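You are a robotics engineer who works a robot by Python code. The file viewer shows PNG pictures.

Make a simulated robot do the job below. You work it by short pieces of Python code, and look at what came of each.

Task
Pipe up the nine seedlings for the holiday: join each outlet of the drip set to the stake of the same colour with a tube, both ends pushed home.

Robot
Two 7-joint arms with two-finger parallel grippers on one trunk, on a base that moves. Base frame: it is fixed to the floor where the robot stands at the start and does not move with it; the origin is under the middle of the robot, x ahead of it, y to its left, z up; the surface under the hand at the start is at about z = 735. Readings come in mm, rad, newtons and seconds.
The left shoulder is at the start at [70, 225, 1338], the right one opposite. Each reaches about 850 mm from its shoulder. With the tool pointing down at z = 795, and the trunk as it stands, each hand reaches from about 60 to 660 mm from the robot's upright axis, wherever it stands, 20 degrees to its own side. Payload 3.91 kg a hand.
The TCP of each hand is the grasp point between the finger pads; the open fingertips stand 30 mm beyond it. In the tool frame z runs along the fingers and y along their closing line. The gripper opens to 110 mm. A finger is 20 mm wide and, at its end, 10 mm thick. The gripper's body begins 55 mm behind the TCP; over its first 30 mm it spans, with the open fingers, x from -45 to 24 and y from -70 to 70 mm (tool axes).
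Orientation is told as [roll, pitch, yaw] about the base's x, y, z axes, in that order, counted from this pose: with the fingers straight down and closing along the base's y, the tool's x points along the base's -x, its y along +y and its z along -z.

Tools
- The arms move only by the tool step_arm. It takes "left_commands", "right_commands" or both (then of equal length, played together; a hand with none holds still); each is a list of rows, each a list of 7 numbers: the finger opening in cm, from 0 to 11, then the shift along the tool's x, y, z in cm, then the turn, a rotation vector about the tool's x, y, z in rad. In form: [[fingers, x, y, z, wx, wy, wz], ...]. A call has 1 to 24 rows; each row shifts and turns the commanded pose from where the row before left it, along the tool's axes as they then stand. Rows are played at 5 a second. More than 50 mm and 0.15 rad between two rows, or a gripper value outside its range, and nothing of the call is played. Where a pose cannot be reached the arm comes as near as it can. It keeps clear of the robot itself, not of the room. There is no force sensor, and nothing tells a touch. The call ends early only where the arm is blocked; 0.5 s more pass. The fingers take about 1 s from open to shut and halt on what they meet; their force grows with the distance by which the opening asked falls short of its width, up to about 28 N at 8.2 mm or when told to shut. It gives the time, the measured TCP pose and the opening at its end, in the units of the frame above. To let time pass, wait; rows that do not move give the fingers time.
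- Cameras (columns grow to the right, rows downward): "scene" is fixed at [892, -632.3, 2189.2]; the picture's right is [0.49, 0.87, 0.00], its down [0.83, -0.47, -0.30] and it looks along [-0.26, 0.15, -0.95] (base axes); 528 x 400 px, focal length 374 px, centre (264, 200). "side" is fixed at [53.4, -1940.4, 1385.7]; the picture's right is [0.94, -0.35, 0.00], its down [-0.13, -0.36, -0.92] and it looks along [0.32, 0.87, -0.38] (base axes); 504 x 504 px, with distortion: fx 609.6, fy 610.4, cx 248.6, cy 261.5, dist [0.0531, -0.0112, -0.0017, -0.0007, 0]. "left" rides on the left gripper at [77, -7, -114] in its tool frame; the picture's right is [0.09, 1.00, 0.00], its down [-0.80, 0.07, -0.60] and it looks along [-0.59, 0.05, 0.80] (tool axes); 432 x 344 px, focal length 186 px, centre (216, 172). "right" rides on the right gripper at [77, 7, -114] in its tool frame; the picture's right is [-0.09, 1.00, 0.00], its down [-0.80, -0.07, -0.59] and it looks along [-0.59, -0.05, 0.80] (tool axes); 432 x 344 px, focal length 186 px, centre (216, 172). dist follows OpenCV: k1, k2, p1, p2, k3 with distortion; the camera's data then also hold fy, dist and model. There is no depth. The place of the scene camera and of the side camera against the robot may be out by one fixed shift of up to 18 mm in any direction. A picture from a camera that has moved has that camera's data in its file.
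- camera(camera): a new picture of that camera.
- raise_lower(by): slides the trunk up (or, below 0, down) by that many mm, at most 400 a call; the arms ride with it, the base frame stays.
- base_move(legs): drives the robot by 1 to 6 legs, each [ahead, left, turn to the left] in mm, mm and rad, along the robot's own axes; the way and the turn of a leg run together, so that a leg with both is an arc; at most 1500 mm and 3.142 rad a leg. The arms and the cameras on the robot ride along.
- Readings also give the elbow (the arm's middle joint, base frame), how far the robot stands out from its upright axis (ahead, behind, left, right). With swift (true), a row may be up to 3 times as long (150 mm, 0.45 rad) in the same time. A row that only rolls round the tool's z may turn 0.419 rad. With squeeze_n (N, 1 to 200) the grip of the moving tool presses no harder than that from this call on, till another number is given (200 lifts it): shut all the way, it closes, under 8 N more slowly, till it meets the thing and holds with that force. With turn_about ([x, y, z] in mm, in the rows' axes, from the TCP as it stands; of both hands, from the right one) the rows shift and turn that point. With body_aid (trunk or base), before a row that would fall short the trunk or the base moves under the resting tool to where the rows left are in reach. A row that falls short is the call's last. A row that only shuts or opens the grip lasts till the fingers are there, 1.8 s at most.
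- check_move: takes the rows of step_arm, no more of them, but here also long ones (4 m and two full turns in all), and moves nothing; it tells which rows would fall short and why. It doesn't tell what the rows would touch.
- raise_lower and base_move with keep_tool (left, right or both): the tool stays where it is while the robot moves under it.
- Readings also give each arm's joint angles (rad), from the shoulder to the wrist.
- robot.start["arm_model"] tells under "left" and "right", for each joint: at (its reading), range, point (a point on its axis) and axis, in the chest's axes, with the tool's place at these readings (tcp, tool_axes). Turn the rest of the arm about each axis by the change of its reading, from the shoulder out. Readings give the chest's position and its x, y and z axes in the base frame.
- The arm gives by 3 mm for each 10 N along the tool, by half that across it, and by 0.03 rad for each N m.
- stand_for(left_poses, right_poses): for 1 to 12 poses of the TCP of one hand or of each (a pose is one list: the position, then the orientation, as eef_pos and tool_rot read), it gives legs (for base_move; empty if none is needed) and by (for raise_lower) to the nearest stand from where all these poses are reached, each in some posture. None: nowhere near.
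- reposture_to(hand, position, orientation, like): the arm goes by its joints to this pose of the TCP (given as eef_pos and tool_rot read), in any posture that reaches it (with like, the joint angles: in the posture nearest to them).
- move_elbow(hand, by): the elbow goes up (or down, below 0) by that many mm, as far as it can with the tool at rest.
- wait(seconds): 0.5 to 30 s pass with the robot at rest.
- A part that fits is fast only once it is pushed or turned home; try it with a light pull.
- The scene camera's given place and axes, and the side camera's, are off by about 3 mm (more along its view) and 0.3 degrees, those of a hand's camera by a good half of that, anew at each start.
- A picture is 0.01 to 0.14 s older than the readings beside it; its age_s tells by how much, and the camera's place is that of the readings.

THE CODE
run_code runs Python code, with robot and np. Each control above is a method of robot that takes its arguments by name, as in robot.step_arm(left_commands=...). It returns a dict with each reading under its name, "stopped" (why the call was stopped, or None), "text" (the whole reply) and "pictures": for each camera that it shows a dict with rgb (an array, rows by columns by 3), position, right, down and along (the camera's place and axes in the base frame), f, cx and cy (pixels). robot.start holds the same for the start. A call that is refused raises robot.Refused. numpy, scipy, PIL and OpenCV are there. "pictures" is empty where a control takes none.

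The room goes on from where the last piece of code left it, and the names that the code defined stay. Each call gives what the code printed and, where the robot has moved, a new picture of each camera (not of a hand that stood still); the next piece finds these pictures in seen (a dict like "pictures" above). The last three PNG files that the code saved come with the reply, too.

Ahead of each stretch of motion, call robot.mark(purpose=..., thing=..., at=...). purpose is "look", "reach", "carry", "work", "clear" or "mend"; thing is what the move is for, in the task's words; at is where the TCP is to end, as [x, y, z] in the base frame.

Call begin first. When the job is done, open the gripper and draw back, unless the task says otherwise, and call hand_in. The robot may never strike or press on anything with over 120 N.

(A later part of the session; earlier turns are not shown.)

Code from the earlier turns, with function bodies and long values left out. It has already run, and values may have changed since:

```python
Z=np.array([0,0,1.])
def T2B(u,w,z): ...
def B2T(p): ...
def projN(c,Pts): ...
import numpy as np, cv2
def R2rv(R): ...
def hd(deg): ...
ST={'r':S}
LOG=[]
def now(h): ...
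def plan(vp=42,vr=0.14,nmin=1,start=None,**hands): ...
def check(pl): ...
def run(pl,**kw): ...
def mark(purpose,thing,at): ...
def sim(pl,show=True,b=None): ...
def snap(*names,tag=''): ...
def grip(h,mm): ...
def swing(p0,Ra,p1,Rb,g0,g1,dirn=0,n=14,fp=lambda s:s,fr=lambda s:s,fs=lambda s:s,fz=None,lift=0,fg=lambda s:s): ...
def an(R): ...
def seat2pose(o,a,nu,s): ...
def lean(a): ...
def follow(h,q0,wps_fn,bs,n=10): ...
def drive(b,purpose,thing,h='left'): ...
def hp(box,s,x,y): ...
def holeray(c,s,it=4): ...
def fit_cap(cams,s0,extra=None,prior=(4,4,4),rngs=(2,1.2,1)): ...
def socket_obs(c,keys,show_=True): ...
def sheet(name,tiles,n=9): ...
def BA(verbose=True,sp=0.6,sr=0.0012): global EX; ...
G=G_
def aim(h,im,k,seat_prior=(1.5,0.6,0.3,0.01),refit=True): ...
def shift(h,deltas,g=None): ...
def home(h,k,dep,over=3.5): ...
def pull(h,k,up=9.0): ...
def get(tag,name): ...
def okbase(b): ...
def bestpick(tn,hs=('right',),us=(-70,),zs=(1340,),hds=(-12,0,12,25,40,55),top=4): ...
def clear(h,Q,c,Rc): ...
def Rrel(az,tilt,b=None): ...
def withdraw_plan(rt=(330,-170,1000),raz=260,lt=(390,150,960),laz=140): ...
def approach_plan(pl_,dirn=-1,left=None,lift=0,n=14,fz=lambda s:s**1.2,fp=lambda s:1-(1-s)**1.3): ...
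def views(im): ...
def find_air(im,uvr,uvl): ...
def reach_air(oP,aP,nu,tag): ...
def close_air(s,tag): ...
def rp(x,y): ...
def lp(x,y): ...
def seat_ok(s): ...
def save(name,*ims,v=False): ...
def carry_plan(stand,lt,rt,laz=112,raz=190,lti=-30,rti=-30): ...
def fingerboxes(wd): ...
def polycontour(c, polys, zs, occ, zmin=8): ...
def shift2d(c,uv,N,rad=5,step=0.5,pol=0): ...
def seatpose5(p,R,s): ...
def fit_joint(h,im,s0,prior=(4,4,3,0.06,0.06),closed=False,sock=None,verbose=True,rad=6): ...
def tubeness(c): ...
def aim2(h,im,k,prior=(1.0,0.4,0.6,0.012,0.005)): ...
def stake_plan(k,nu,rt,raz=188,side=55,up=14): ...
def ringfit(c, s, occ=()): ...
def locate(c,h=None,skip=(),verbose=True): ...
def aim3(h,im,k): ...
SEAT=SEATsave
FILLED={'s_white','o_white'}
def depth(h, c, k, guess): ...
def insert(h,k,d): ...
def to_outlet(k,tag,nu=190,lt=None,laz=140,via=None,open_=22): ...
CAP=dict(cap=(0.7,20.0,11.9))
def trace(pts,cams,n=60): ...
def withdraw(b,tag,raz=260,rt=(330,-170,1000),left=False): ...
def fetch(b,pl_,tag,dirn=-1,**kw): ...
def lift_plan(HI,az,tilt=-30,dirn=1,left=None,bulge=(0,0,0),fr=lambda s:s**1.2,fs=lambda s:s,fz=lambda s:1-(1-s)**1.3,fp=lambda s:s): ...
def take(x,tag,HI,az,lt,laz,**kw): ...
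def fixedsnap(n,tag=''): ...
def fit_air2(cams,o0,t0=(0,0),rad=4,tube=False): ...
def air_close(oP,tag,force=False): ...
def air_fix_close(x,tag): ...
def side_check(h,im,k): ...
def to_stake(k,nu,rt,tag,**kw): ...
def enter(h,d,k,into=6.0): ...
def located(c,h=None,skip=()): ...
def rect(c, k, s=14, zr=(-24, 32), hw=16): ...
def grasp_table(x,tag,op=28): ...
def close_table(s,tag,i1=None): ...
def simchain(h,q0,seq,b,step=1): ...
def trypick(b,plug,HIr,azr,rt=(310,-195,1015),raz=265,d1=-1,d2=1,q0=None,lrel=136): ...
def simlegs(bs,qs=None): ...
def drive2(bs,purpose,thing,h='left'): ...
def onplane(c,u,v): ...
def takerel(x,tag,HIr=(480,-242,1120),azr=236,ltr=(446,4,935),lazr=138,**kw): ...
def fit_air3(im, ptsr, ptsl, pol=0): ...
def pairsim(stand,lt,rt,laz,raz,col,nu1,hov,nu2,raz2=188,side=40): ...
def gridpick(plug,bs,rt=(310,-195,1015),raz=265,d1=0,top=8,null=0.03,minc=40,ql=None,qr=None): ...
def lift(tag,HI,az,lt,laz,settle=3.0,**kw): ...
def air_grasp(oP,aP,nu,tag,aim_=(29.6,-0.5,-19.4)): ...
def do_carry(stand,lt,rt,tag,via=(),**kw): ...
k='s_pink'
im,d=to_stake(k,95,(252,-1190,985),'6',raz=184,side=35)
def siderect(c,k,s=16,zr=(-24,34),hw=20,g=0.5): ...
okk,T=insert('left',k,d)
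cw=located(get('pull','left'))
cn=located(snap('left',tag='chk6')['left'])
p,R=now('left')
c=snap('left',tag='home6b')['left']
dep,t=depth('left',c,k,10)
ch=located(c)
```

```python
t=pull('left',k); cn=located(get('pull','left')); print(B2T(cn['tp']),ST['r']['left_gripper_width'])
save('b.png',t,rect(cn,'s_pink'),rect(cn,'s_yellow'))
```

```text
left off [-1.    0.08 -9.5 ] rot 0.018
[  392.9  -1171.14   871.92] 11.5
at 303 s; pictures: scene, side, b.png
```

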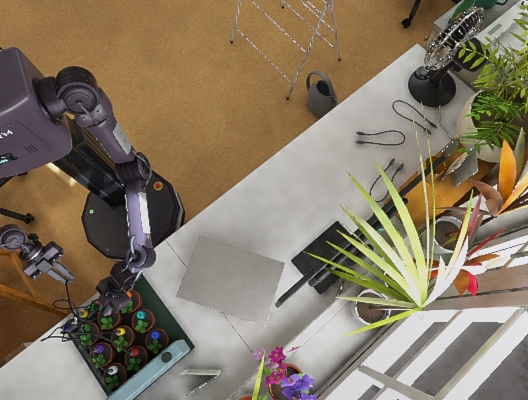

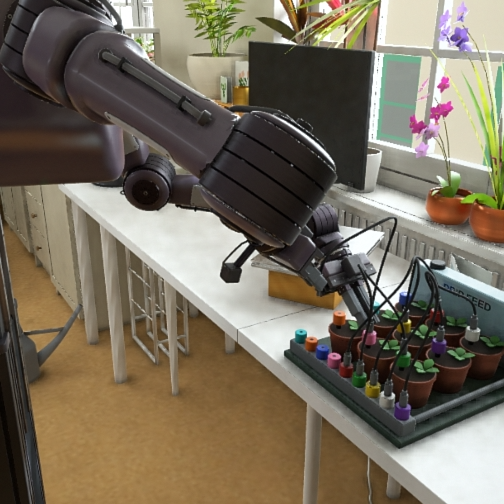

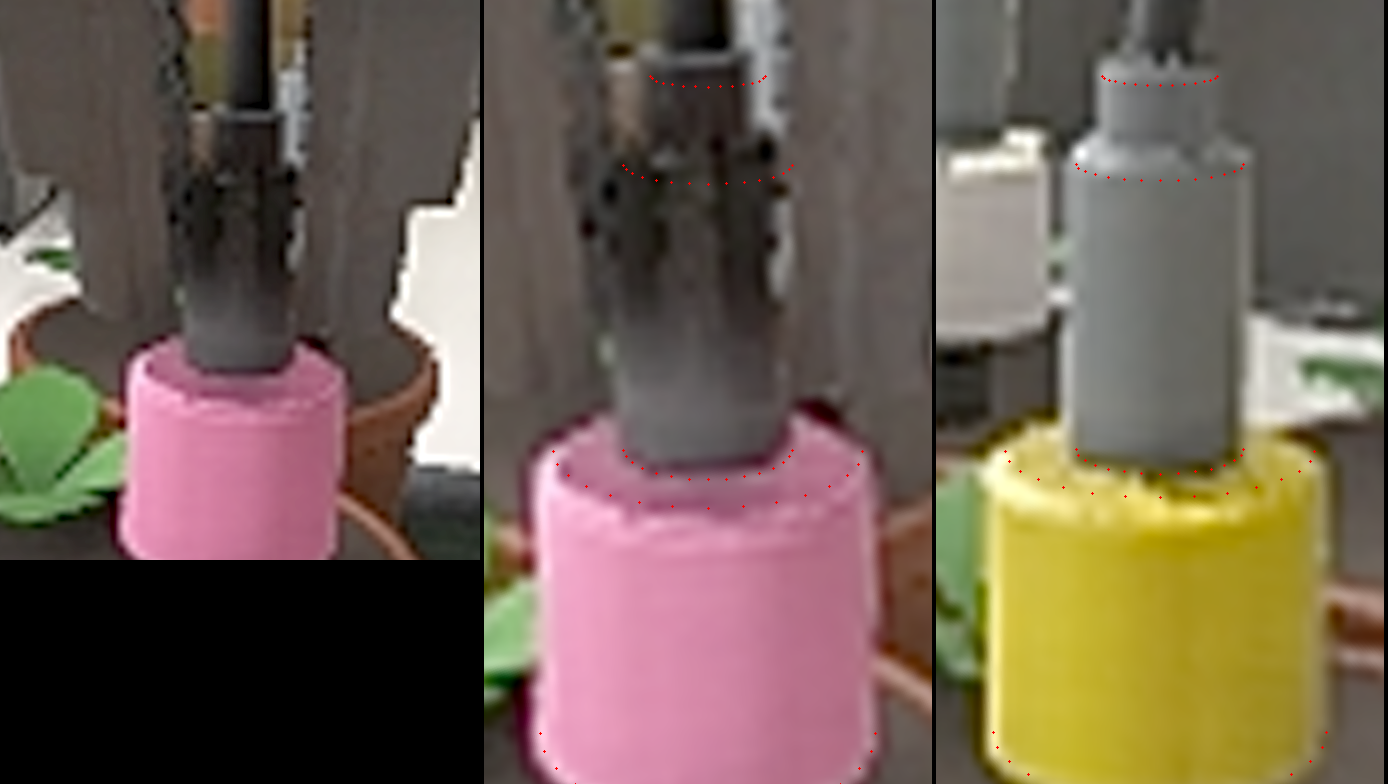

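```python
p0,R0_=now('left'); mark('clear','tube',p0)
grip('left',22); p1,R1_=now('left'); print('spring',B2T(p1-p0),R2rv(R0_.T@R1_))
cn=located(snap('left',tag='rel6')['left']); print(B2T(cn['tp']))
save('b.png',rect(cn,'s_pink'),rect(cn,'s_yellow'),rect(cn,'s_red'))
print(ST['r']['text'][:1500])
```

```text
left width 22.3 None
spring [ 0.38 -0.68  3.5 ] [-0.   -0.01 -0.  ]
[  393.23 -1171.22   875.02]
clock: 304.1
left_eef_pos: [599.3, -1079.1, 875.0]
left_tool_rot: [0.001, -0.819, -1.302]
left_gripper_width: 22.3
left_joint angles: [0.354, 0.084, -0.328, 1.168, -0.942, -0.548, 0.047]
left_elbow: [278.0, -772.5, 1068.0]
right_eef_pos: [465.8, -1123.3, 984.3]
right_tool_rot: [0.001, -0.736, 0.254]
right_gripper_width: 11.4
right_joint angles: [1.084, 0.96, -1.772, 2.248, -0.326, -0.983, 1.733]
right_elbow: [240.6, -1476.1, 1250.7]
left joints allow a turn about the tool's z of: [4.538, -1.047]
trunk travel left (down, up): [-837.0, 103.0]
robot x, y, heading: [58.6, -997.0, -0.116]
stands out: [589.0, 265.0, 308.0, 529.0]
chest position: [65.9, -993.4, 1340.4]
chest axes: [[0.9937, -0.1117, -0.0036], [0.1117, 0.9937, 0.0007], [0.0035, -0.0011, 1.0]]
at 304 s; pictures: scene, left, side, b.png
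```

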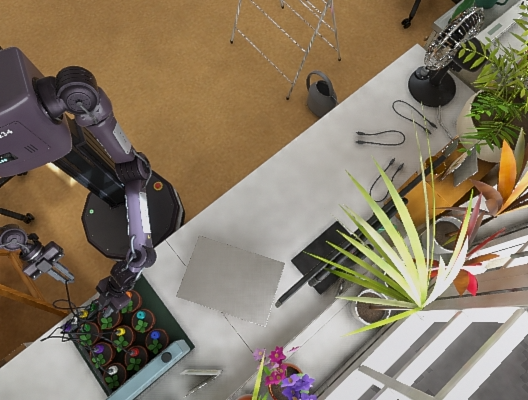

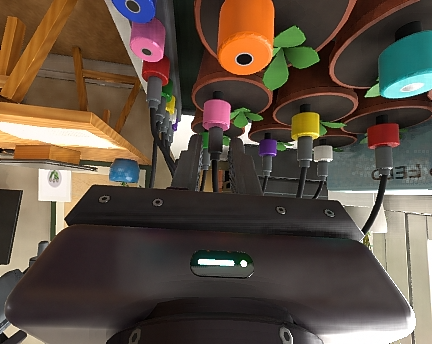

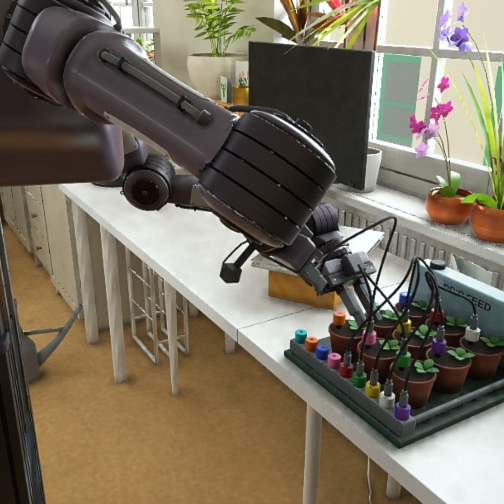

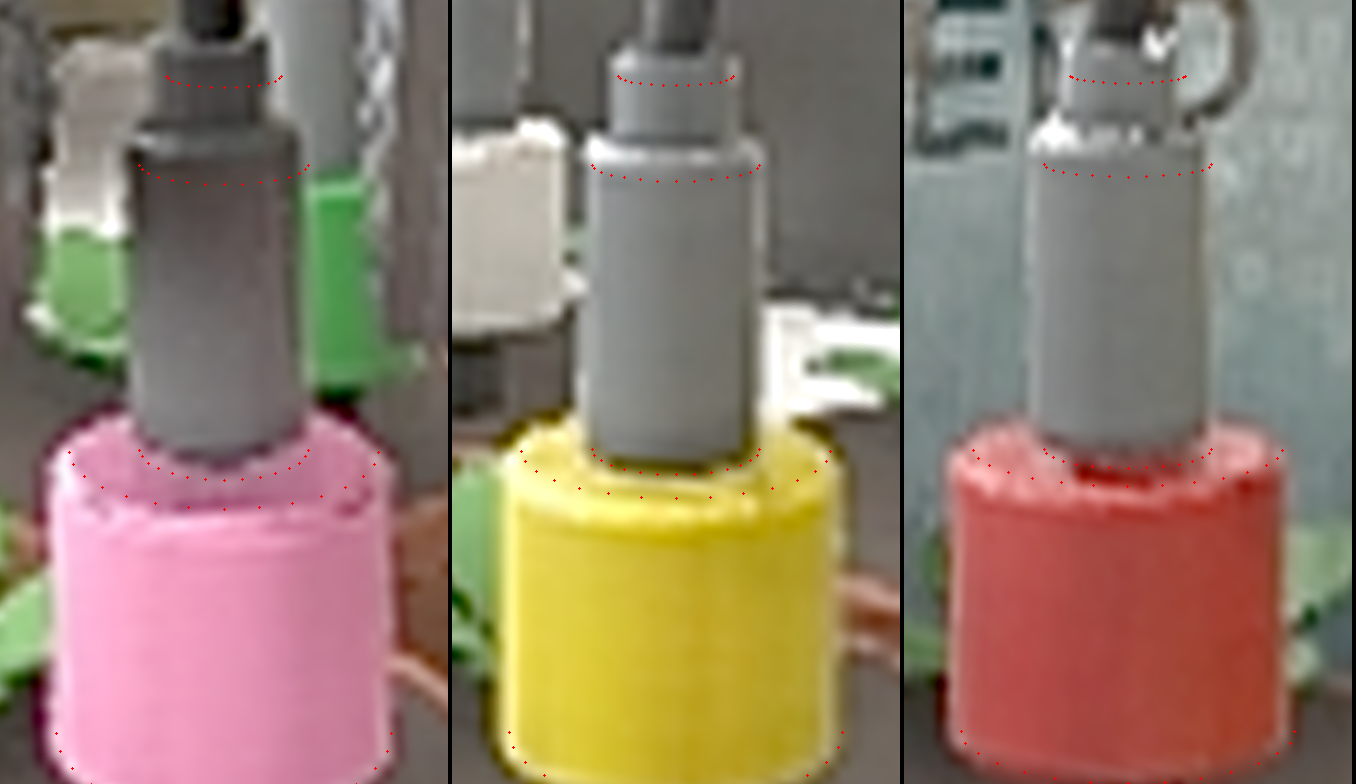

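```python
mark('mend','tube',p1-Z*4)
cA=get('rel6','left')
run(shift('left',[-Z*2.5],g=22)); grip('left',0)
run(shift('left',[-Z*7.0*f for f in (0.35,0.3,0.2,0.15)]))
cB=snap('left',tag='home6c')['left']; print('pressed',B2T(cB['tp']),B2T(located(cB)['tp']))
run(shift('left',[Z*2.0,Z*1.5])); grip('left',22)
cC=snap('left',tag='rel6b')['left']; print('released',B2T(cC['tp']),B2T(located(cC)['tp']))
save('b.png',rect(located(cA),'s_pink'),rect(located(cB),'s_pink'),rect(located(cC),'s_pink'),rect(located(cC),'s_yellow'))
```

```text
left off [-0.18 -1.49  2.4 ] rot 0.002
left width 11.5 None
left off [-0.2   0.04  3.2 ] rot 0.011
pressed [  391.77 -1171.48   871.6 ] [  392.85 -1171.96   871.25]
left off [-0.04 -0.2  -3.5 ] rot 0.004
left width 22.4 None
released [  391.44 -1171.11   871.6 ] [  393.16 -1172.33   870.23]
at 310 s; pictures: scene, left, side, b.png
```

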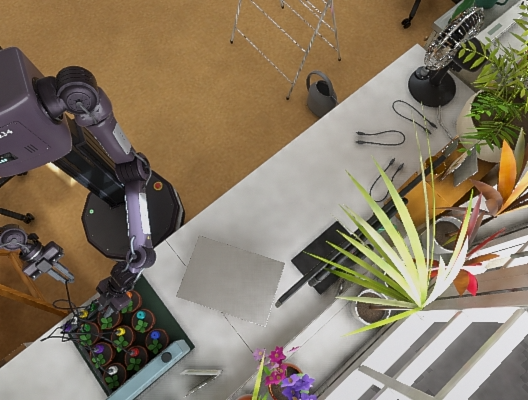

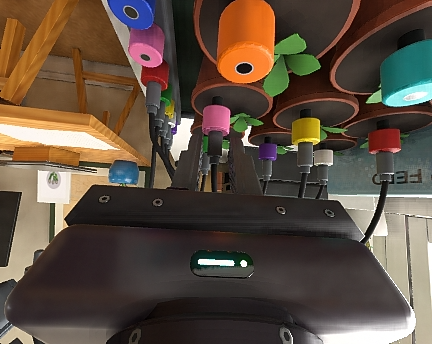

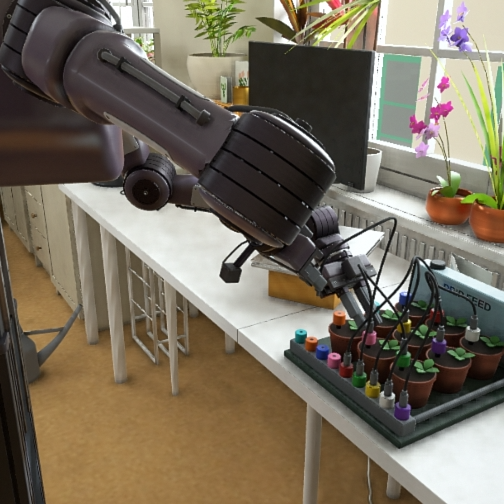

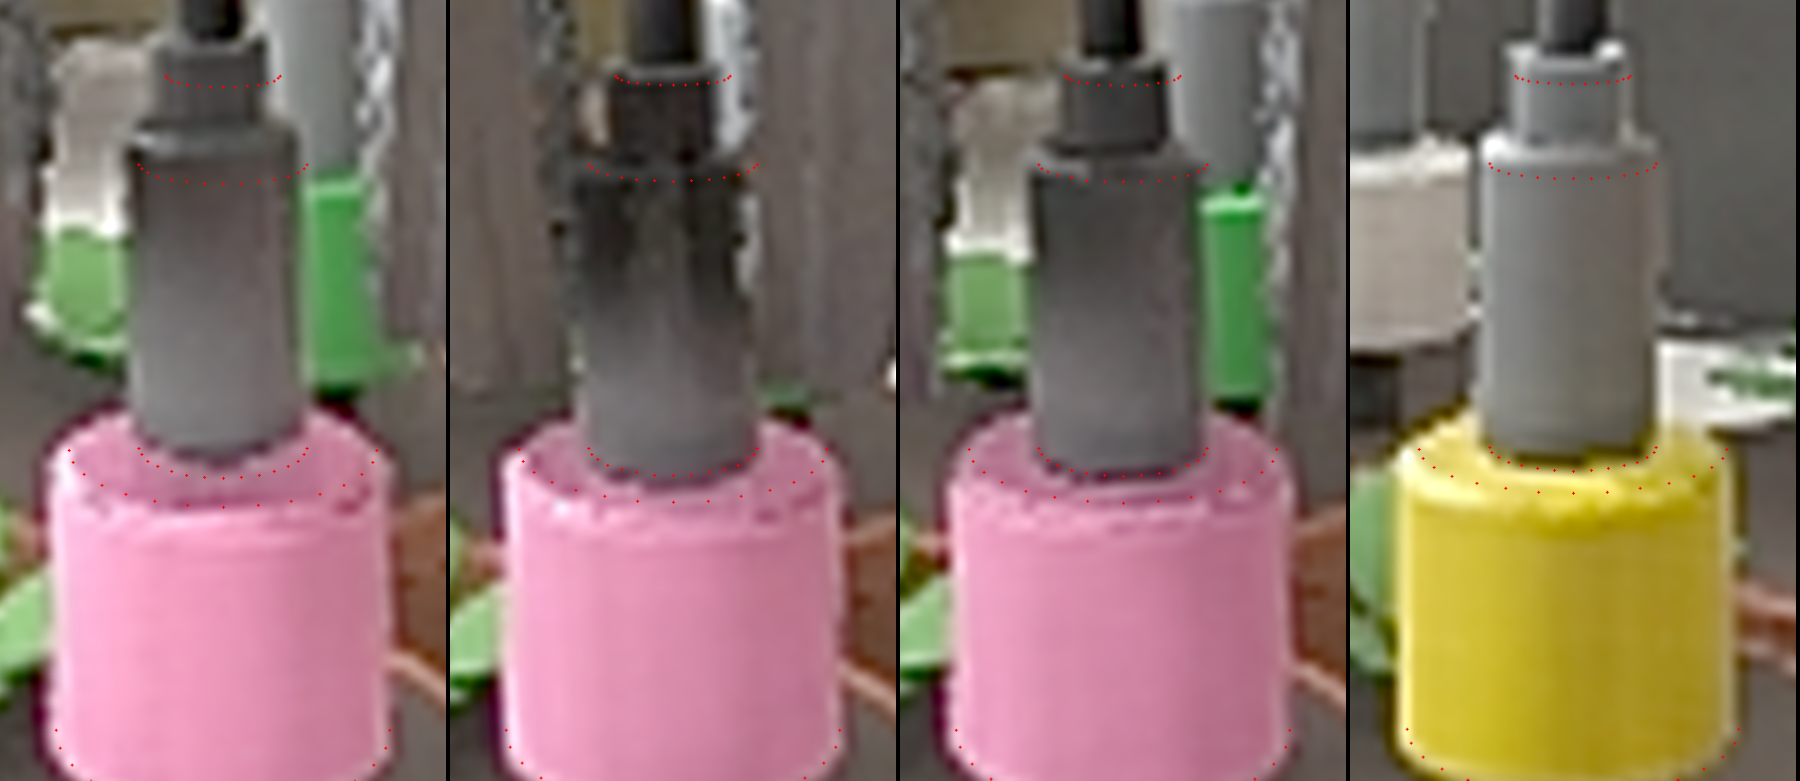

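```python
for i,c in enumerate(LOG):
    if c['name'] in ('left','right') and c['position'][1]<-800:
        P_=B2T(c['position']); kk=min(G,key=lambda q:np.linalg.norm(G[q]-c['tp']))
        print(i,c['tag'],c['name'],P_.round(),'tcp z %.1f'%c['tp'][2],kk,int(np.linalg.norm(G[kk]-c['tp'])),c.get('wd'),end=' | ' if i%2 else '\n')
print(list(LOG[-1].keys()))
```

```text
28 stand1 right [  213. -1388.  1063.] tcp z 999.5 s_green 196 11.5
29 stand1 left [  387. -1111.  1068.] tcp z 1001.0 s_yellow 167 11.4 | 32 hov1 right [  233. -1396.   957.] tcp z 925.1 o_purple 140 11.5
33 hov1 left [  501. -1135.   915.] tcp z 889.4 s_white 53 11.4 | 36 in1 left [  500. -1133.   903.] tcp z 878.2 s_white 43 11.4
37 in1 right [  233. -1396.   957.] tcp z 925.2 o_purple 140 11.5 | 38 home1 left [  500. -1134.   898.] tcp z 872.6 s_white 38 11.4
39 home1 right [  232. -1396.   957.] tcp z 925.3 o_purple 140 11.5 | 40 pull1 left [  500. -1132.   901.] tcp z 874.8 s_white 40 12.6
41 pull1 right [  233. -1396.   957.] tcp z 925.3 o_purple 140 11.5 | 42 hov1r right [  181. -1328.   871.] tcp z 844.9 o_white 54 11.5
43 hov1r left [  326. -1066.   943.] tcp z 910.4 s_pink 73 29.5 | 46 in right [  179. -1328.   857.] tcp z 831.3 o_white 44 11.3
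47 home right [  179. -1328.   851.] tcp z 826.1 o_white 39 11.3 | 48 pull right [  180. -1328.   854.] tcp z 826.6 o_white 39 11.3
49  left [  329. -1067.   942.] tcp z 909.1 s_pink 71 29.5 | 51 out1 right [  163. -1426.  1037.] tcp z 999.6 o_white 236 33.0 | 52 out1 left [ 247. -902.  989.] tcp z 961.5 s_orange 166 41.8
65 stand2 right [  208. -1368.  1082.] tcp z 1022.2 s_green 208 11.6 | 66 stand2 left [  405. -1078.  1065.] tcp z 1002.4 s_yellow 164 11.4
69 hov2 right [  198. -1386.   961.] tcp z 927.8 o_purple 137 11.6 | 70 hov2 left [  423. -1131.   916.] tcp z 889.5 s_purple 53 11.4
71 in left [  424. -1129.   907.] tcp z 881.3 s_purple 46 11.4 | 72 home left [  424. -1129.   899.] tcp z 873.6 s_purple 39 11.4
73 pull left [  424. -1130.   901.] tcp z 873.9 s_purple 39 11.4 | 74 hovr2 right [  179. -1364.   866.] tcp z 841.9 o_purple 53 11.6
75 hovr2 left [ 251. -908.  988.] tcp z 960.9 s_orange 161 41.5 | 76 in right [  180. -1364.   855.] tcp z 831.7 o_purple 43 11.6
77 home right [  178. -1363.   848.] tcp z 825.3 o_purple 39 11.6 | 78 pull right [  180. -1365.   851.] tcp z 825.0 o_purple 38 11.6
79 out2 right [  153. -1430.  1037.] tcp z 1000.8 o_white 242 32.3 | 80 out2 left [ 249. -908.  986.] tcp z 959.0 s_orange 160 41.5
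96 stand3 right [  139. -1313.  1070.] tcp z 1010.5 s_green 218 11.4
97 stand3 left [  355. -1038.  1061.] tcp z 999.1 s_pink 163 11.4 | 100 hov3 right [  127. -1308.  1002.] tcp z 969.4 s_green 189 11.4
101 hov3 left [  358. -1121.   910.] tcp z 888.8 s_green 53 11.4 | 102 in left [  358. -1118.   897.] tcp z 876.6 s_green 43 11.8
103 home left [  358. -1118.   890.] tcp z 869.6 s_green 37 11.8 | 104 pull left [  359. -1119.   892.] tcp z 869.9 s_green 37 11.8
105 hovr3 right [  180. -1240.   866.] tcp z 840.0 o_green 50 11.4 | 106 hovr3 left [ 220. -865.  988.] tcp z 960.1 o_teal 191 41.7
109 in right [  178. -1241.   855.] tcp z 829.8 o_green 42 11.4 | 110 home right [  179. -1241.   849.] tcp z 825.2 o_green 38 11.4
111 pull right [  179. -1241.   852.] tcp z 825.6 o_green 38 11.4 | 112  left [ 221. -866.  989.] tcp z 961.0 o_teal 191 41.7
113 regrip right [  178. -1240.   856.] tcp z 830.1 o_green 42 11.5 | 114 regrip2 right [  179. -1240.   854.] tcp z 829.8 o_green 41 11.5
115 mendp right [  181. -1354.   855.] tcp z 828.8 o_purple 40 24.4 | 116 mendp2 right [  180. -1352.   852.] tcp z 827.7 o_purple 39 11.6
117 out3 right [  116. -1415.  1054.] tcp z 1017.3 o_white 283 32.3 | 118 out3 left [ 219. -866.  988.] tcp z 959.7 o_teal 190 41.7
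136 stand4 right [  151. -1309.  1119.] tcp z 1060.5 s_green 253 11.5
137 stand4 left [  403. -1029.  1072.] tcp z 1009.7 s_yellow 179 11.7 | 140 hov4 right [  143. -1313.  1014.] tcp z 981.2 s_green 187 11.5
141 hov4 left [  441. -1037.   912.] tcp z 890.0 s_yellow 54 11.2 | 142 in left [  440. -1036.   901.] tcp z 879.5 s_yellow 45 11.2
143 home left [  440. -1037.   895.] tcp z 874.0 s_yellow 39 11.2 | 144 pull left [  439. -1038.   900.] tcp z 877.7 s_yellow 42 13.0
145 hovr4 right [  180. -1276.   870.] tcp z 843.4 o_yellow 53 11.5 | 146 hovr4 left [ 211. -881.  987.] tcp z 960.1 o_teal 185 41.9
147 in right [  178. -1277.   860.] tcp z 834.6 o_yellow 46 11.5 | 148 home right [  179. -1276.   851.] tcp z 826.5 o_yellow 39 11.5
149 pull right [  180. -1276.   854.] tcp z 826.8 o_yellow 39 11.5 | 151 out4 right [  115. -1430.  1053.] tcp z 1015.3 o_white 282 32.7 | 152 out4 left [ 213. -882.  987.] tcp z 960.1 o_teal 184 41.9
176 stand5 right [  149. -1208.  1114.] tcp z 1054.7 s_pink 248 11.3
177 stand5 left [  433. -1002.  1071.] tcp z 1008.7 s_teal 170 11.1 | 180 hov5 right [  171. -1145.   978.] tcp z 945.4 s_orange 142 11.3
181 hov5 left [  505. -1040.   901.] tcp z 888.7 s_red 53 11.2 | 182 in left [  502. -1039.   891.] tcp z 880.1 s_red 47 11.1
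183 home left [  503. -1040.   883.] tcp z 872.4 s_red 39 11.4 | 184 pull left [  501. -1040.   889.] tcp z 877.0 s_red 44 12.8
185 hovr5 right [  178. -1211.   868.] tcp z 842.2 o_red 53 11.3 | 187 in right [  177. -1211.   858.] tcp z 832.6 o_red 45 11.4 | 188 home right [  177. -1211.   851.] tcp z 827.1 o_red 41 11.3
189 pull right [  177. -1213.   856.] tcp z 829.8 o_red 43 12.5 | 190 out5 right [   85. -1380.  1049.] tcp z 1013.0 o_yellow 291 32.5
206 stand6 right [  129. -1224.  1104.] tcp z 1045.2 s_pink 251 11.4
207 stand6 left [ 351. -958. 1036.] tcp z 992.1 s_orange 154 11.4 | 210 hov6 right [  120. -1192.  1017.] tcp z 984.6 s_pink 202 11.4
211 hov6 left [  374. -1030.   912.] tcp z 889.4 s_pink 55 11.4 | 212 in left [  372. -1032.   900.] tcp z 877.6 s_pink 43 11.3
213 home left [  373. -1030.   892.] tcp z 870.6 s_pink 38 11.1 | 214 pull left [  372. -1030.   898.] tcp z 873.7 s_pink 41 12.5
215 chk6 left [  372. -1030.   898.] tcp z 873.7 s_pink 41 12.5 | 216 home6b left [  374. -1031.   894.] tcp z 872.0 s_pink 39 11.5
217 pull left [  373. -1032.   896.] tcp z 871.5 s_pink 38 11.5 | 218 rel6 left [  373. -1032.   898.] tcp z 875.0 s_pink 41 22.3
219 home6c left [  373. -1033.   893.] tcp z 871.6 s_pink 38 11.5 | 220 rel6b left [  372. -1033.   895.] tcp z 871.6 s_pink 38 22.4
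['position', 'right', 'down', 'along', 'f', 'cx', 'cy', 'age_s', 'rgb', 'raw', 'name', 'tag', 'st', 'tp', 'tR', 'wd']
at 310 s; pictures: none, as the robot has not moved
```

```python
def capcam(c,k):
    # the camera shifted so that the cap's outline lies where the model has it
    x,sd,q=fit_cap([c],G[k],prior=(3,3,3)); v=G[k]-c['position']; v/=np.linalg.norm(v); d=x-G[k]; d=d-v*(d@v)
    cw=dict(c); cw['position']=c['position']-d; return cw,q
print(CAP)
rows=[]
for k_,ids in (('s_white',(70,72,141,143)),('s_purple',(101,103,211,219)),('s_green',(141,143,181,183))):
    rows.append(np.hstack([rect(capcam(LOG[i],k_)[0],k_,s=9) for i in ids]))
save('a.png',*rows,v=True)
rows=[]
for k_,ids in (('s_yellow',(143,181,183,220)),('s_red',(183,211,219,220)),('s_pink',(214,218,219,220))):
    rows.append(np.hstack([rect(capcam(LOG[i],k_)[0],k_,s=9) for i in ids]))
save('b.png',*rows,v=True)
```

```text
{'cap': (0.7, 20.0, 11.9)}
at 310 s; pictures: a.png, b.png
```

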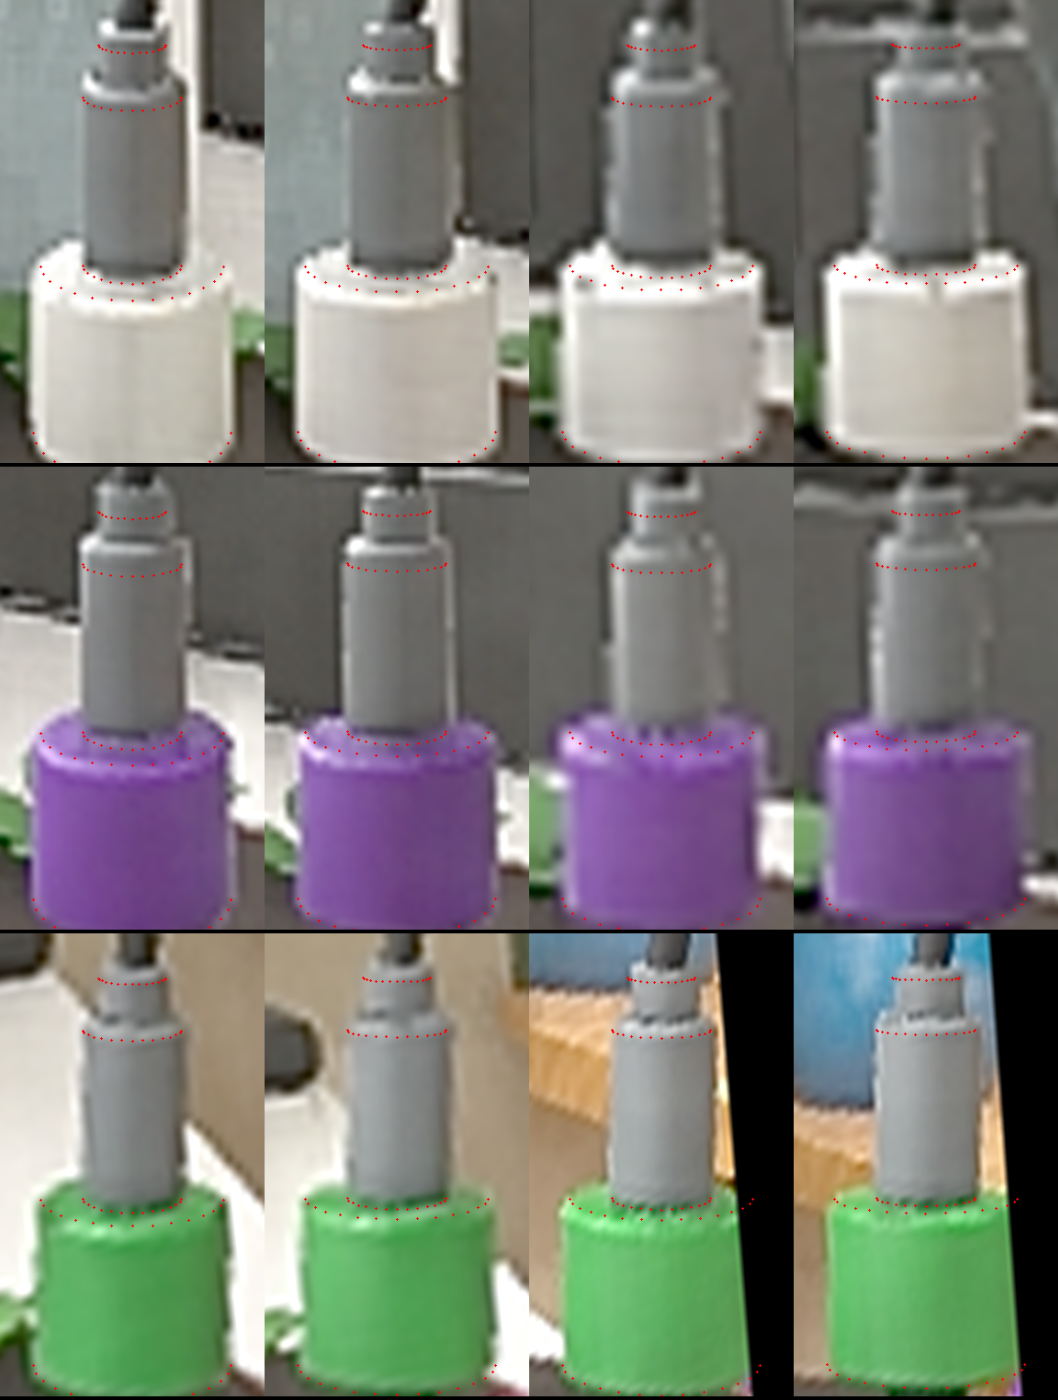

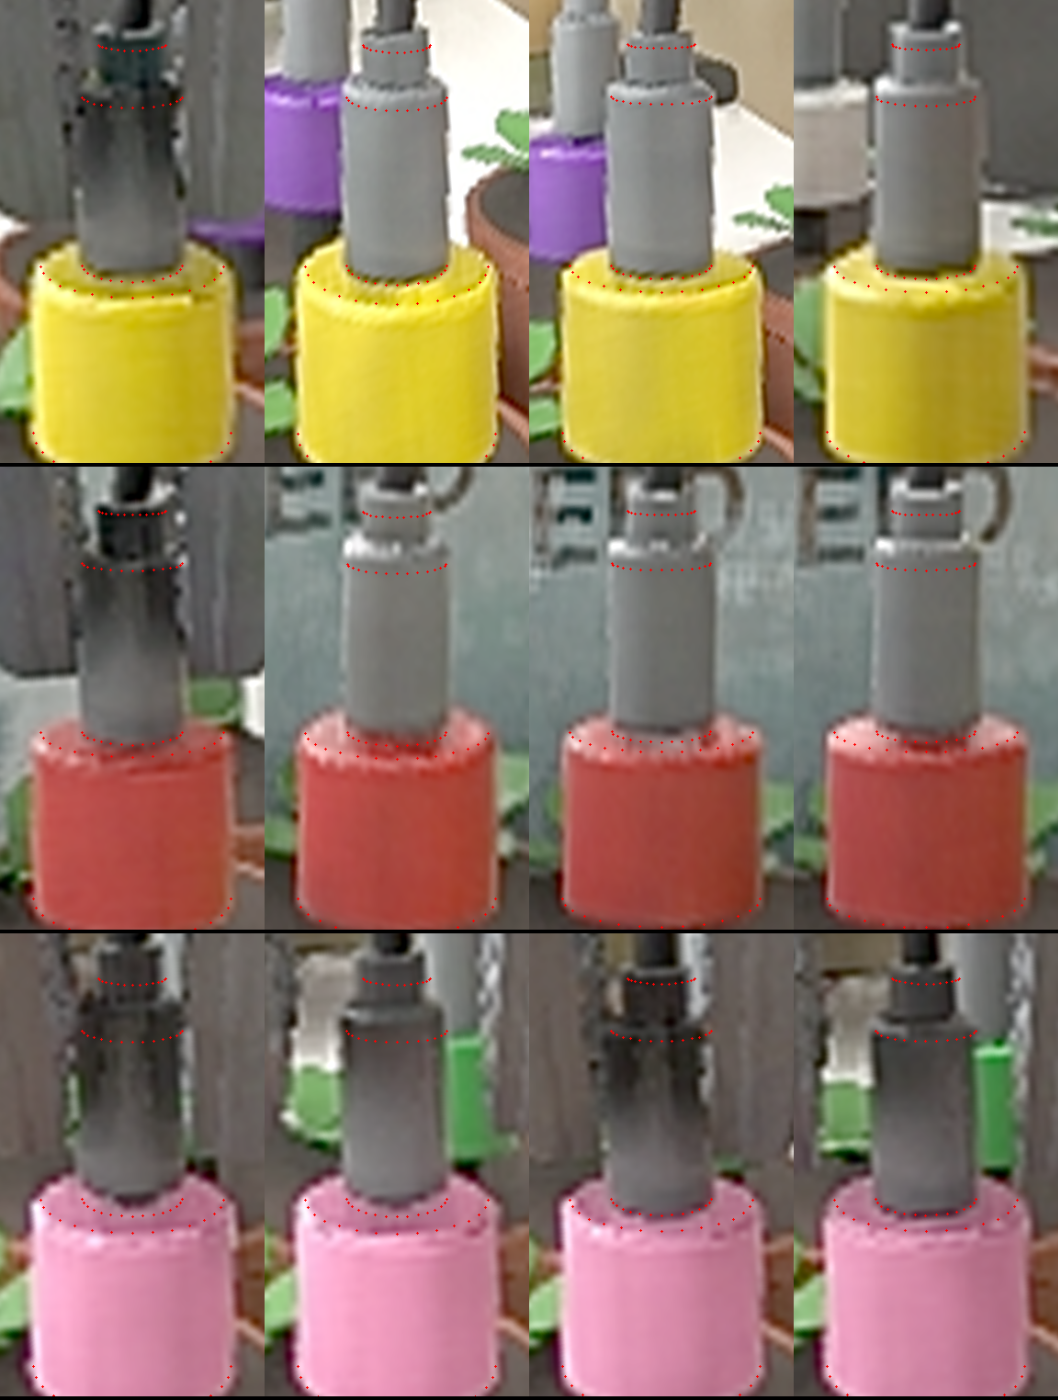

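```python
def lab(t,s):
    t=np.ascontiguousarray(t); cv2.putText(t,s,(4,t.shape[0]-8),cv2.FONT_HERSHEY_SIMPLEX,0.7,(0,255,255),2); return t
rows=[]
for k_,ids in (('o_white',(47,48,74,77,110,148,188)),('o_purple',(77,78,105,110,115,116,148)),('o_green',(110,111,113,114,145,148,188))):
    rows.append(np.hstack([lab(rect(capcam(LOG[i],k_)[0],k_,s=9,zr=(-8,32),hw=14),'%d %s'%(i,LOG[i]['tag'])) for i in ids]))
rows.append(np.hstack([lab(rect(capcam(LOG[i],k_)[0],k_,s=9,zr=(-8,32),hw=14),'%d %s'%(i,LOG[i]['tag'])) for k_,i in (('o_yellow',148),('o_yellow',149),('o_yellow',185),('o_yellow',188),('o_red',188),('o_red',189),('o_red',212))]))
save('a.png',*rows,v=True)
```

```text
at 310 s; pictures: a.png
```

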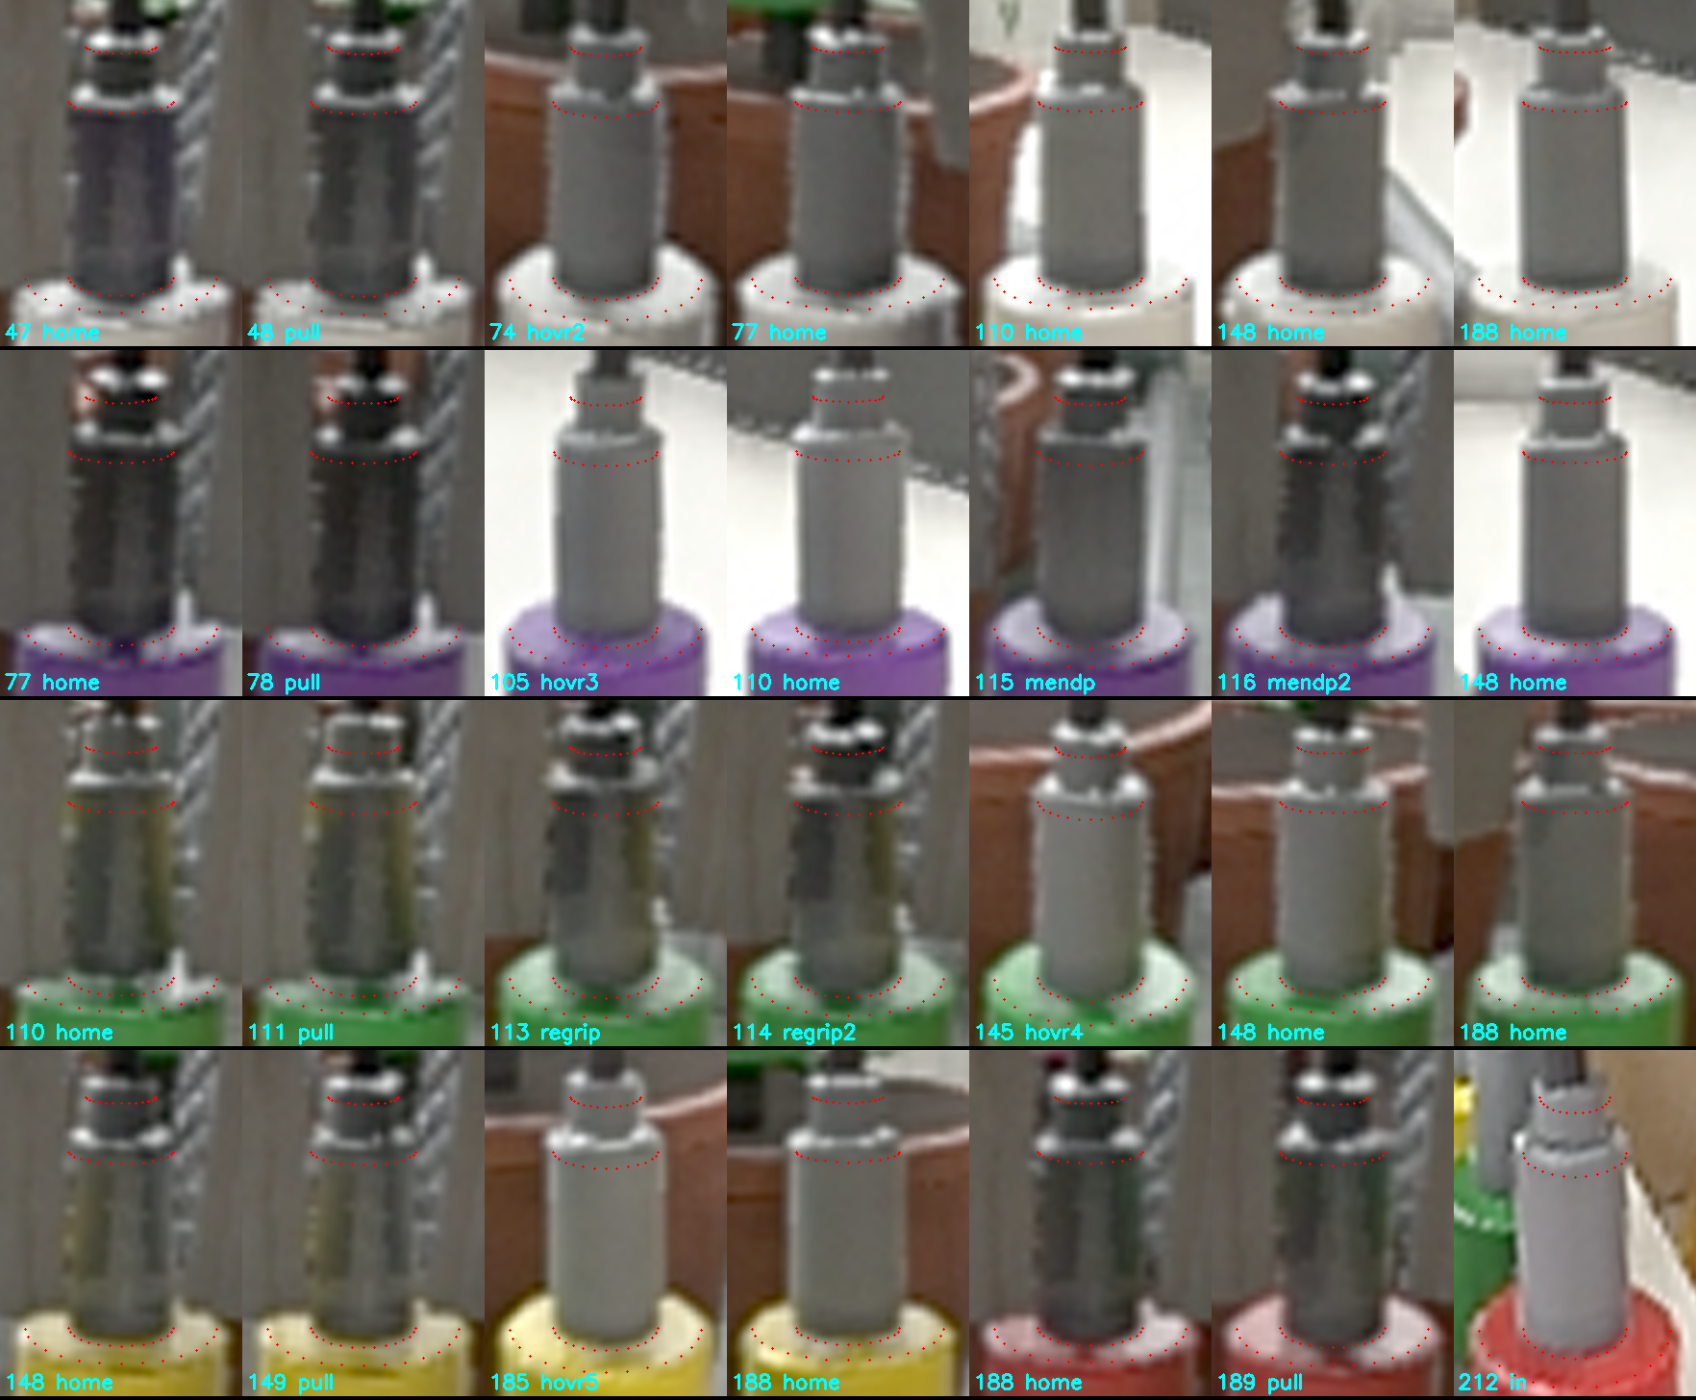

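```python
def frontprof(c,k,r,zs,hw=0.45):
    v=c['position']-G[k]; f=v*[1,1,0]; f/=np.linalg.norm(f); e=np.array([-f[1],f[0],0]); th=np.linspace(-hw,hw,9)
    X=G[k]+zs[:,None,None]*Z+r*(np.cos(th)[None,:,None]*f+np.sin(th)[None,:,None]*e); uv=projN(c,X).astype(np.float32)-0.5
    return cv2.remap(c['rgb'].astype(np.float32),uv[...,0],uv[...,1],cv2.INTER_CUBIC).mean(1)
def edgeat(pr,zs):
    a_,b_=pr[:6].mean(0),pr[-6:].mean(0); w_=(b_-a_); s_=(pr-a_)@w_/(w_@w_); g=np.gradient(s_); i=np.argmax(g); j=np.arange(max(i-12,0),min(i+13,len(g))); gg=np.clip(g[j]-g[i]*0.4,0,None)
    return (zs[j]*gg).sum()/gg.sum()
def gap(c,k):
    cw=capcam(c,k)[0]; z1=np.arange(-2.6,5,0.1); z2=np.arange(-23.5,-16.5,0.1)
    zb=edgeat(frontprof(cw,k,6,z1),z1)
    # the cap's lower edge, beside the stake's stem
    v=cw['position']-G[k]; f=v*[1,1,0]; f/=np.linalg.norm(f); e=np.array([-f[1],f[0],0]); zc=[]
    for sg in (-1,1):
        th=sg*np.linspace(0.1,0.7,7); X=G[k]+z2[:,None,None]*Z+11.9*(np.cos(th)[None,:,None]*f+np.sin(th)[None,:,None]*e); uv=projN(cw,X).astype(np.float32)-0.5
        zc.append(edgeat(cv2.remap(cw['rgb'].astype(np.float32),uv[...,0],uv[...,1],cv2.INTER_CUBIC).mean(1),z2))
    return zb,np.mean(zc)+20
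for k_,ids in (('s_white',(38,40,70,71,72,73,141,142,143,144)),('s_purple',(72,73,101,102,103,104,211,212,219,220)),('s_green',(103,104,141,142,143,144,181,182)),('s_yellow',(143,144,181,182,183,184,211,212,219,220)),('s_red',(183,184,211,212,213,214,217,218,219,220)),('s_pink',(213,214,216,217,218,219,220))):
    out=[gap(LOG[i],k_) for i in ids]; print(k_,' '.join('%d:%.1f(%.1f)'%(i,a_-b_,b_) for i,(a_,b_) in zip(ids,out)))
```

```text
s_white 38:-1.8(-0.1) 40:-1.9(-0.2) 70:-1.9(-0.2) 71:1.1(-0.1) 72:0.6(-0.4) 73:0.7(-0.1) 141:0.8(-0.1) 142:0.6(-0.0) 143:0.4(-0.1) 144:1.1(-0.0)
s_purple 72:-0.2(0.1) 73:-0.1(0.1) 101:1.1(0.1) 102:1.0(0.0) 103:0.9(-0.1) 104:-1.3(-0.1) 211:0.9(-0.1) 212:1.1(0.2) 219:0.4(0.2) 220:0.5(0.0)
s_green 103:-0.7(0.3) 104:-0.6(0.4) 141:-0.8(0.2) 142:0.8(0.3) 143:0.8(0.4) 144:-0.4(0.5) 181:-0.3(0.0) 182:-0.3(0.0)
s_yellow 143:-1.7(-0.3) 144:0.2(-0.3) 181:0.2(-0.1) 182:0.3(-0.2) 183:0.1(-0.2) 184:0.2(-0.1) 211:0.6(-0.4) 212:0.2(-0.3) 219:0.3(-0.3) 220:0.6(-0.5)
s_red 183:-0.2(-0.2) 184:-1.7(-0.2) 211:-1.3(-0.0) 212:0.1(-0.1) 213:0.2(0.1) 214:0.6(-0.1) 217:0.4(-0.0) 218:-1.1(-0.1) 219:0.3(-0.0) 220:-0.7(-0.2)
s_pink 213:0.3(-0.4) 214:1.6(-0.6) 216:-1.8(-0.2) 217:1.2(-0.3) 218:-1.8(-0.3) 219:-0.4(-0.2) 220:0.0(-0.4)
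at 310 s; pictures: none, as the robot has not moved
```

```python
def rc(i,k_,s=13):
    t=rect(capcam(LOG[i],k_)[0],k_,s=s,zr=(-6,31),hw=11); return lab(t,'%d %s'%(i,LOG[i]['tag']))
rows=[np.hstack([rc(i,k_) for k_,i in (('s_red',183),('s_red',184),('s_yellow',143),('s_yellow',144),('s_white',38),('s_white',40))]),
      np.hstack([rc(i,k_) for k_,i in (('s_pink',219),('s_pink',220),('s_pink',218),('s_purple',72),('s_purple',73),('s_purple',103))])]
save('a.png',*rows,v=True)
```

```text
at 310 s; pictures: a.png
```

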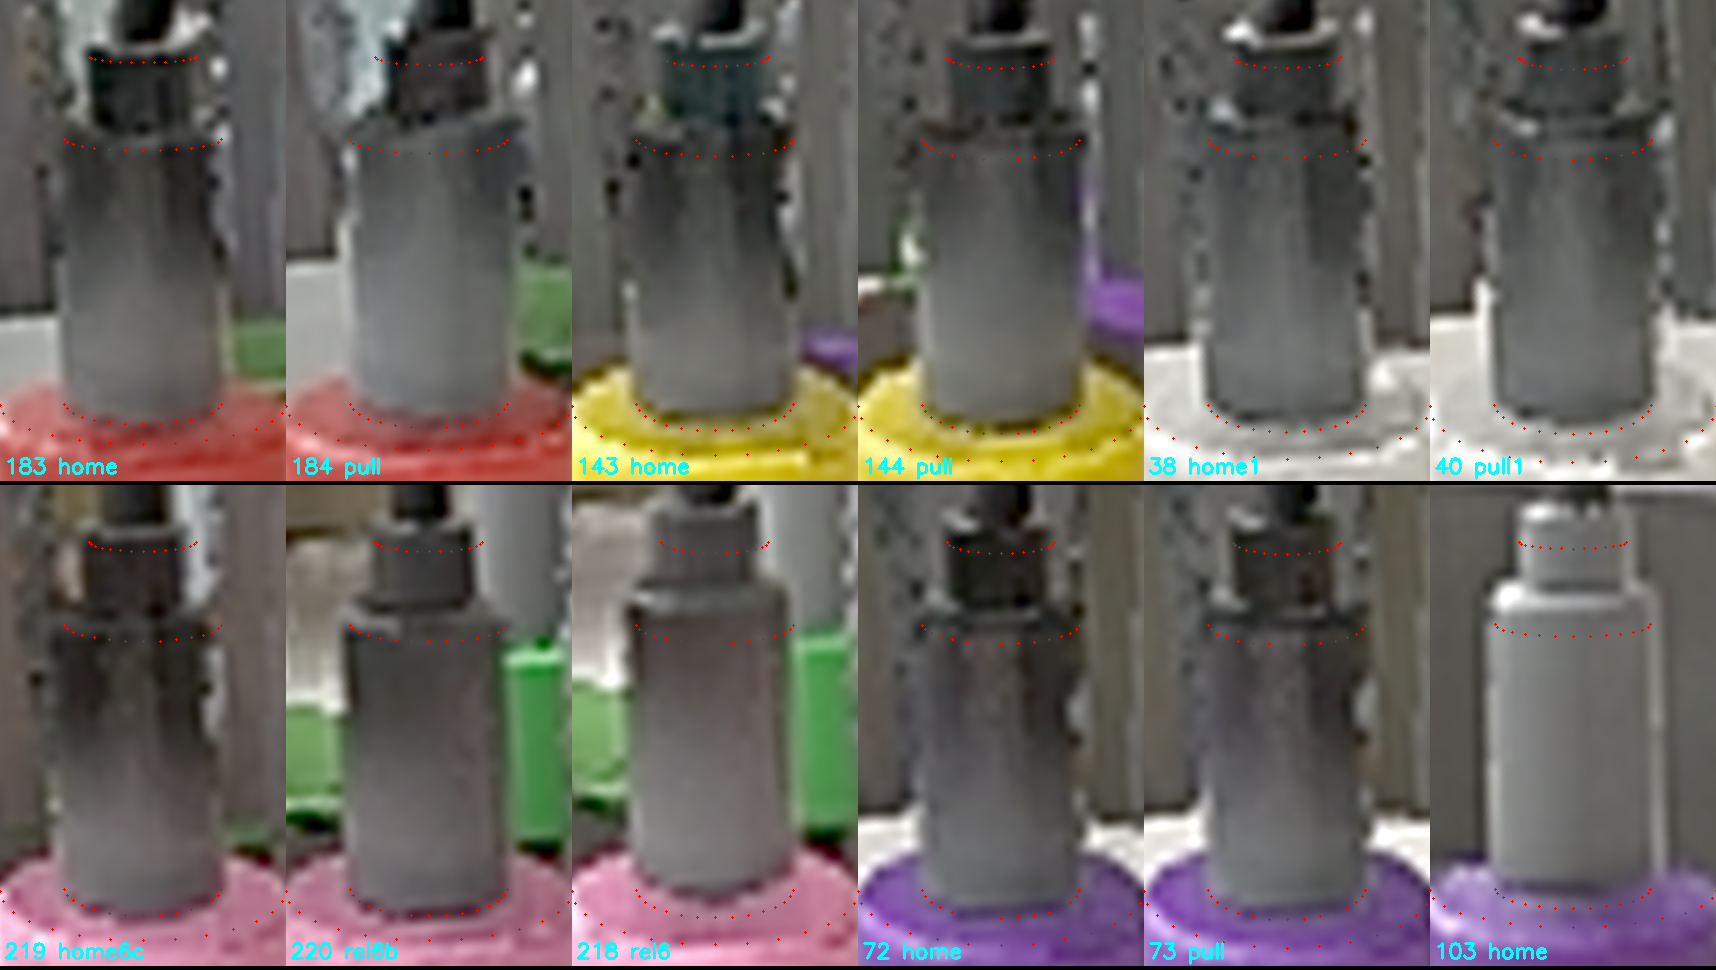

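```python
FILLED.add('s_pink')
p,R=now('left'); n_=an(R)[:,2]; p1=p+n_*52+Z*14
pr_,Rr_=seat2pose(G['s_red']+Z*0.8,-Z,114,[33.3,0,-19.0,0.0]); n2=an(Rr_)[:,2]; p2=pr_+n2*50+Z*12
wl=[(p+n_*25+Z*4,R,22),(p1,R,24)]+swing(p1,R,p2,Rr_,24,26,n=4)+[(pr_+n2*20+Z*3,Rr_,26),(pr_,Rr_,26)]
k='o_pink'; nu=184
ph,Rh=seat2pose(G[k]+Z*17,-Z,nu,SEAT['right']); pv=ph+Z*20+T2B(-18,0,0)
wr=swing(*now('right'),pv,Rh,0,0,n=6,fp=lambda s:s**1.6,fz=lambda s:s**1.3)+[(ph+Z*5,Rh,0),(ph,Rh,0)]
pl=plan(left=wl,right=wr,vp=26); o_=sim(pl); r=check(pl)
print([ (B2T(a[0]).round().tolist(),B2T(b[0]).round().tolist()) for a,b in zip(pl['left'][1],pl['right'][1])])
```

```text
left 11 rows; err 1.5 margin 0.05 camgap 138 q [ 1.04 -0.08 -0.68  0.08 -0.64 -0.05  0.19] near {'tank': 26, 'set': 54, 'tubes': -15, 'laptop': 49}
right 11 rows; err 0.0 margin 0.30 camgap 143 q [ 0.63  0.65 -1.58  1.68  0.18 -0.76  1.15] near {'set': 25, 'tubes': -13}
arm gap 70
every row is in reach
[([390.0, -1158.0, 873.0], [254.0, -1189.0, 976.0]), ([389.0, -1134.0, 879.0], [258.0, -1187.0, 960.0]), ([407.0, -1121.0, 884.0], [263.0, -1185.0, 945.0]), ([431.0, -1122.0, 884.0], [268.0, -1182.0, 930.0]), ([456.0, -1123.0, 885.0], [273.0, -1179.0, 915.0]), ([480.0, -1125.0, 885.0], [279.0, -1176.0, 901.0]), ([505.0, -1126.0, 885.0], [285.0, -1173.0, 886.0]), ([529.0, -1130.0, 884.0], [292.0, -1171.0, 872.0]), ([546.0, -1147.0, 879.0], [301.0, -1169.0, 859.0]), ([554.0, -1164.0, 875.0], [310.0, -1169.0, 850.0]), ([558.0, -1173.0, 873.0], [312.0, -1169.0, 844.0])]
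at 310 s; pictures: scene, side
```

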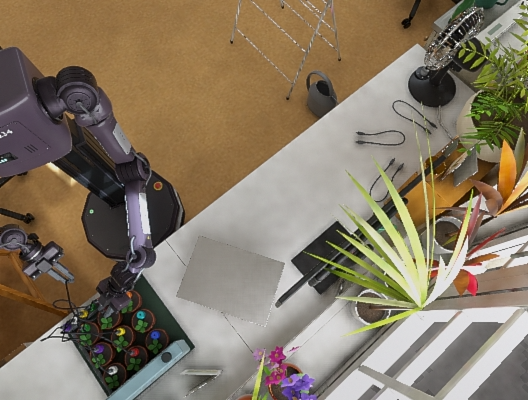

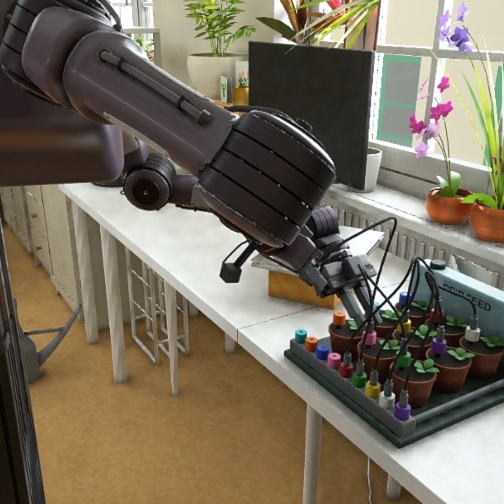

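```python
def plan_red(nuR):
    p,R=now('left'); n_=an(R)[:,2]; p1=p+n_*52+Z*14
    pr_,Rr_=seat2pose(G['s_red']+Z*0.8,-Z,nuR,[33.3,0,-19.5,0.0]); n2=an(Rr_)[:,2]; p2=pr_+hd(105)*52+Z*12
    wl=[(p+n_*25+Z*4,R,22),(p1,R,24)]+swing(p1,R,p2,Rr_,24,28,n=4,fr=lambda s:s**1.6,fs=lambda s:s**1.6)+[(pr_+n2*24+Z*3,Rr_,28),(pr_,Rr_,26)]
    pl=plan(left=wl,right=wr,vp=26); o_=sim(pl); r=check(pl); return pl,pr_
for nuR in (120,125): pl,pr_=plan_red(nuR)
```

```text
left 11 rows; err 0.0 margin 0.44 camgap 138 q [ 0.86  0.03 -0.7   0.48 -0.56 -0.22  0.37] near {'tank': 32, 'set': 54, 'tubes': -18, 'laptop': 55}
right 11 rows; err 0.0 margin 0.30 camgap 143 q [ 0.63  0.65 -1.58  1.68  0.18 -0.76  1.15] near {'set': 25, 'tubes': -13}
arm gap 70
every row is in reach
left 11 rows; err 0.0 margin 0.45 camgap 138 q [ 0.8   0.05 -0.7   0.6  -0.48 -0.31  0.44] near {'tank': 38, 'set': 54, 'tubes': -25, 'laptop': 63}
right 11 rows; err 0.0 margin 0.30 camgap 143 q [ 0.63  0.65 -1.58  1.68  0.18 -0.76  1.15] near {'set': 25, 'tubes': -13}
arm gap 70
every row is in reach
at 310 s; pictures: scene, side
```

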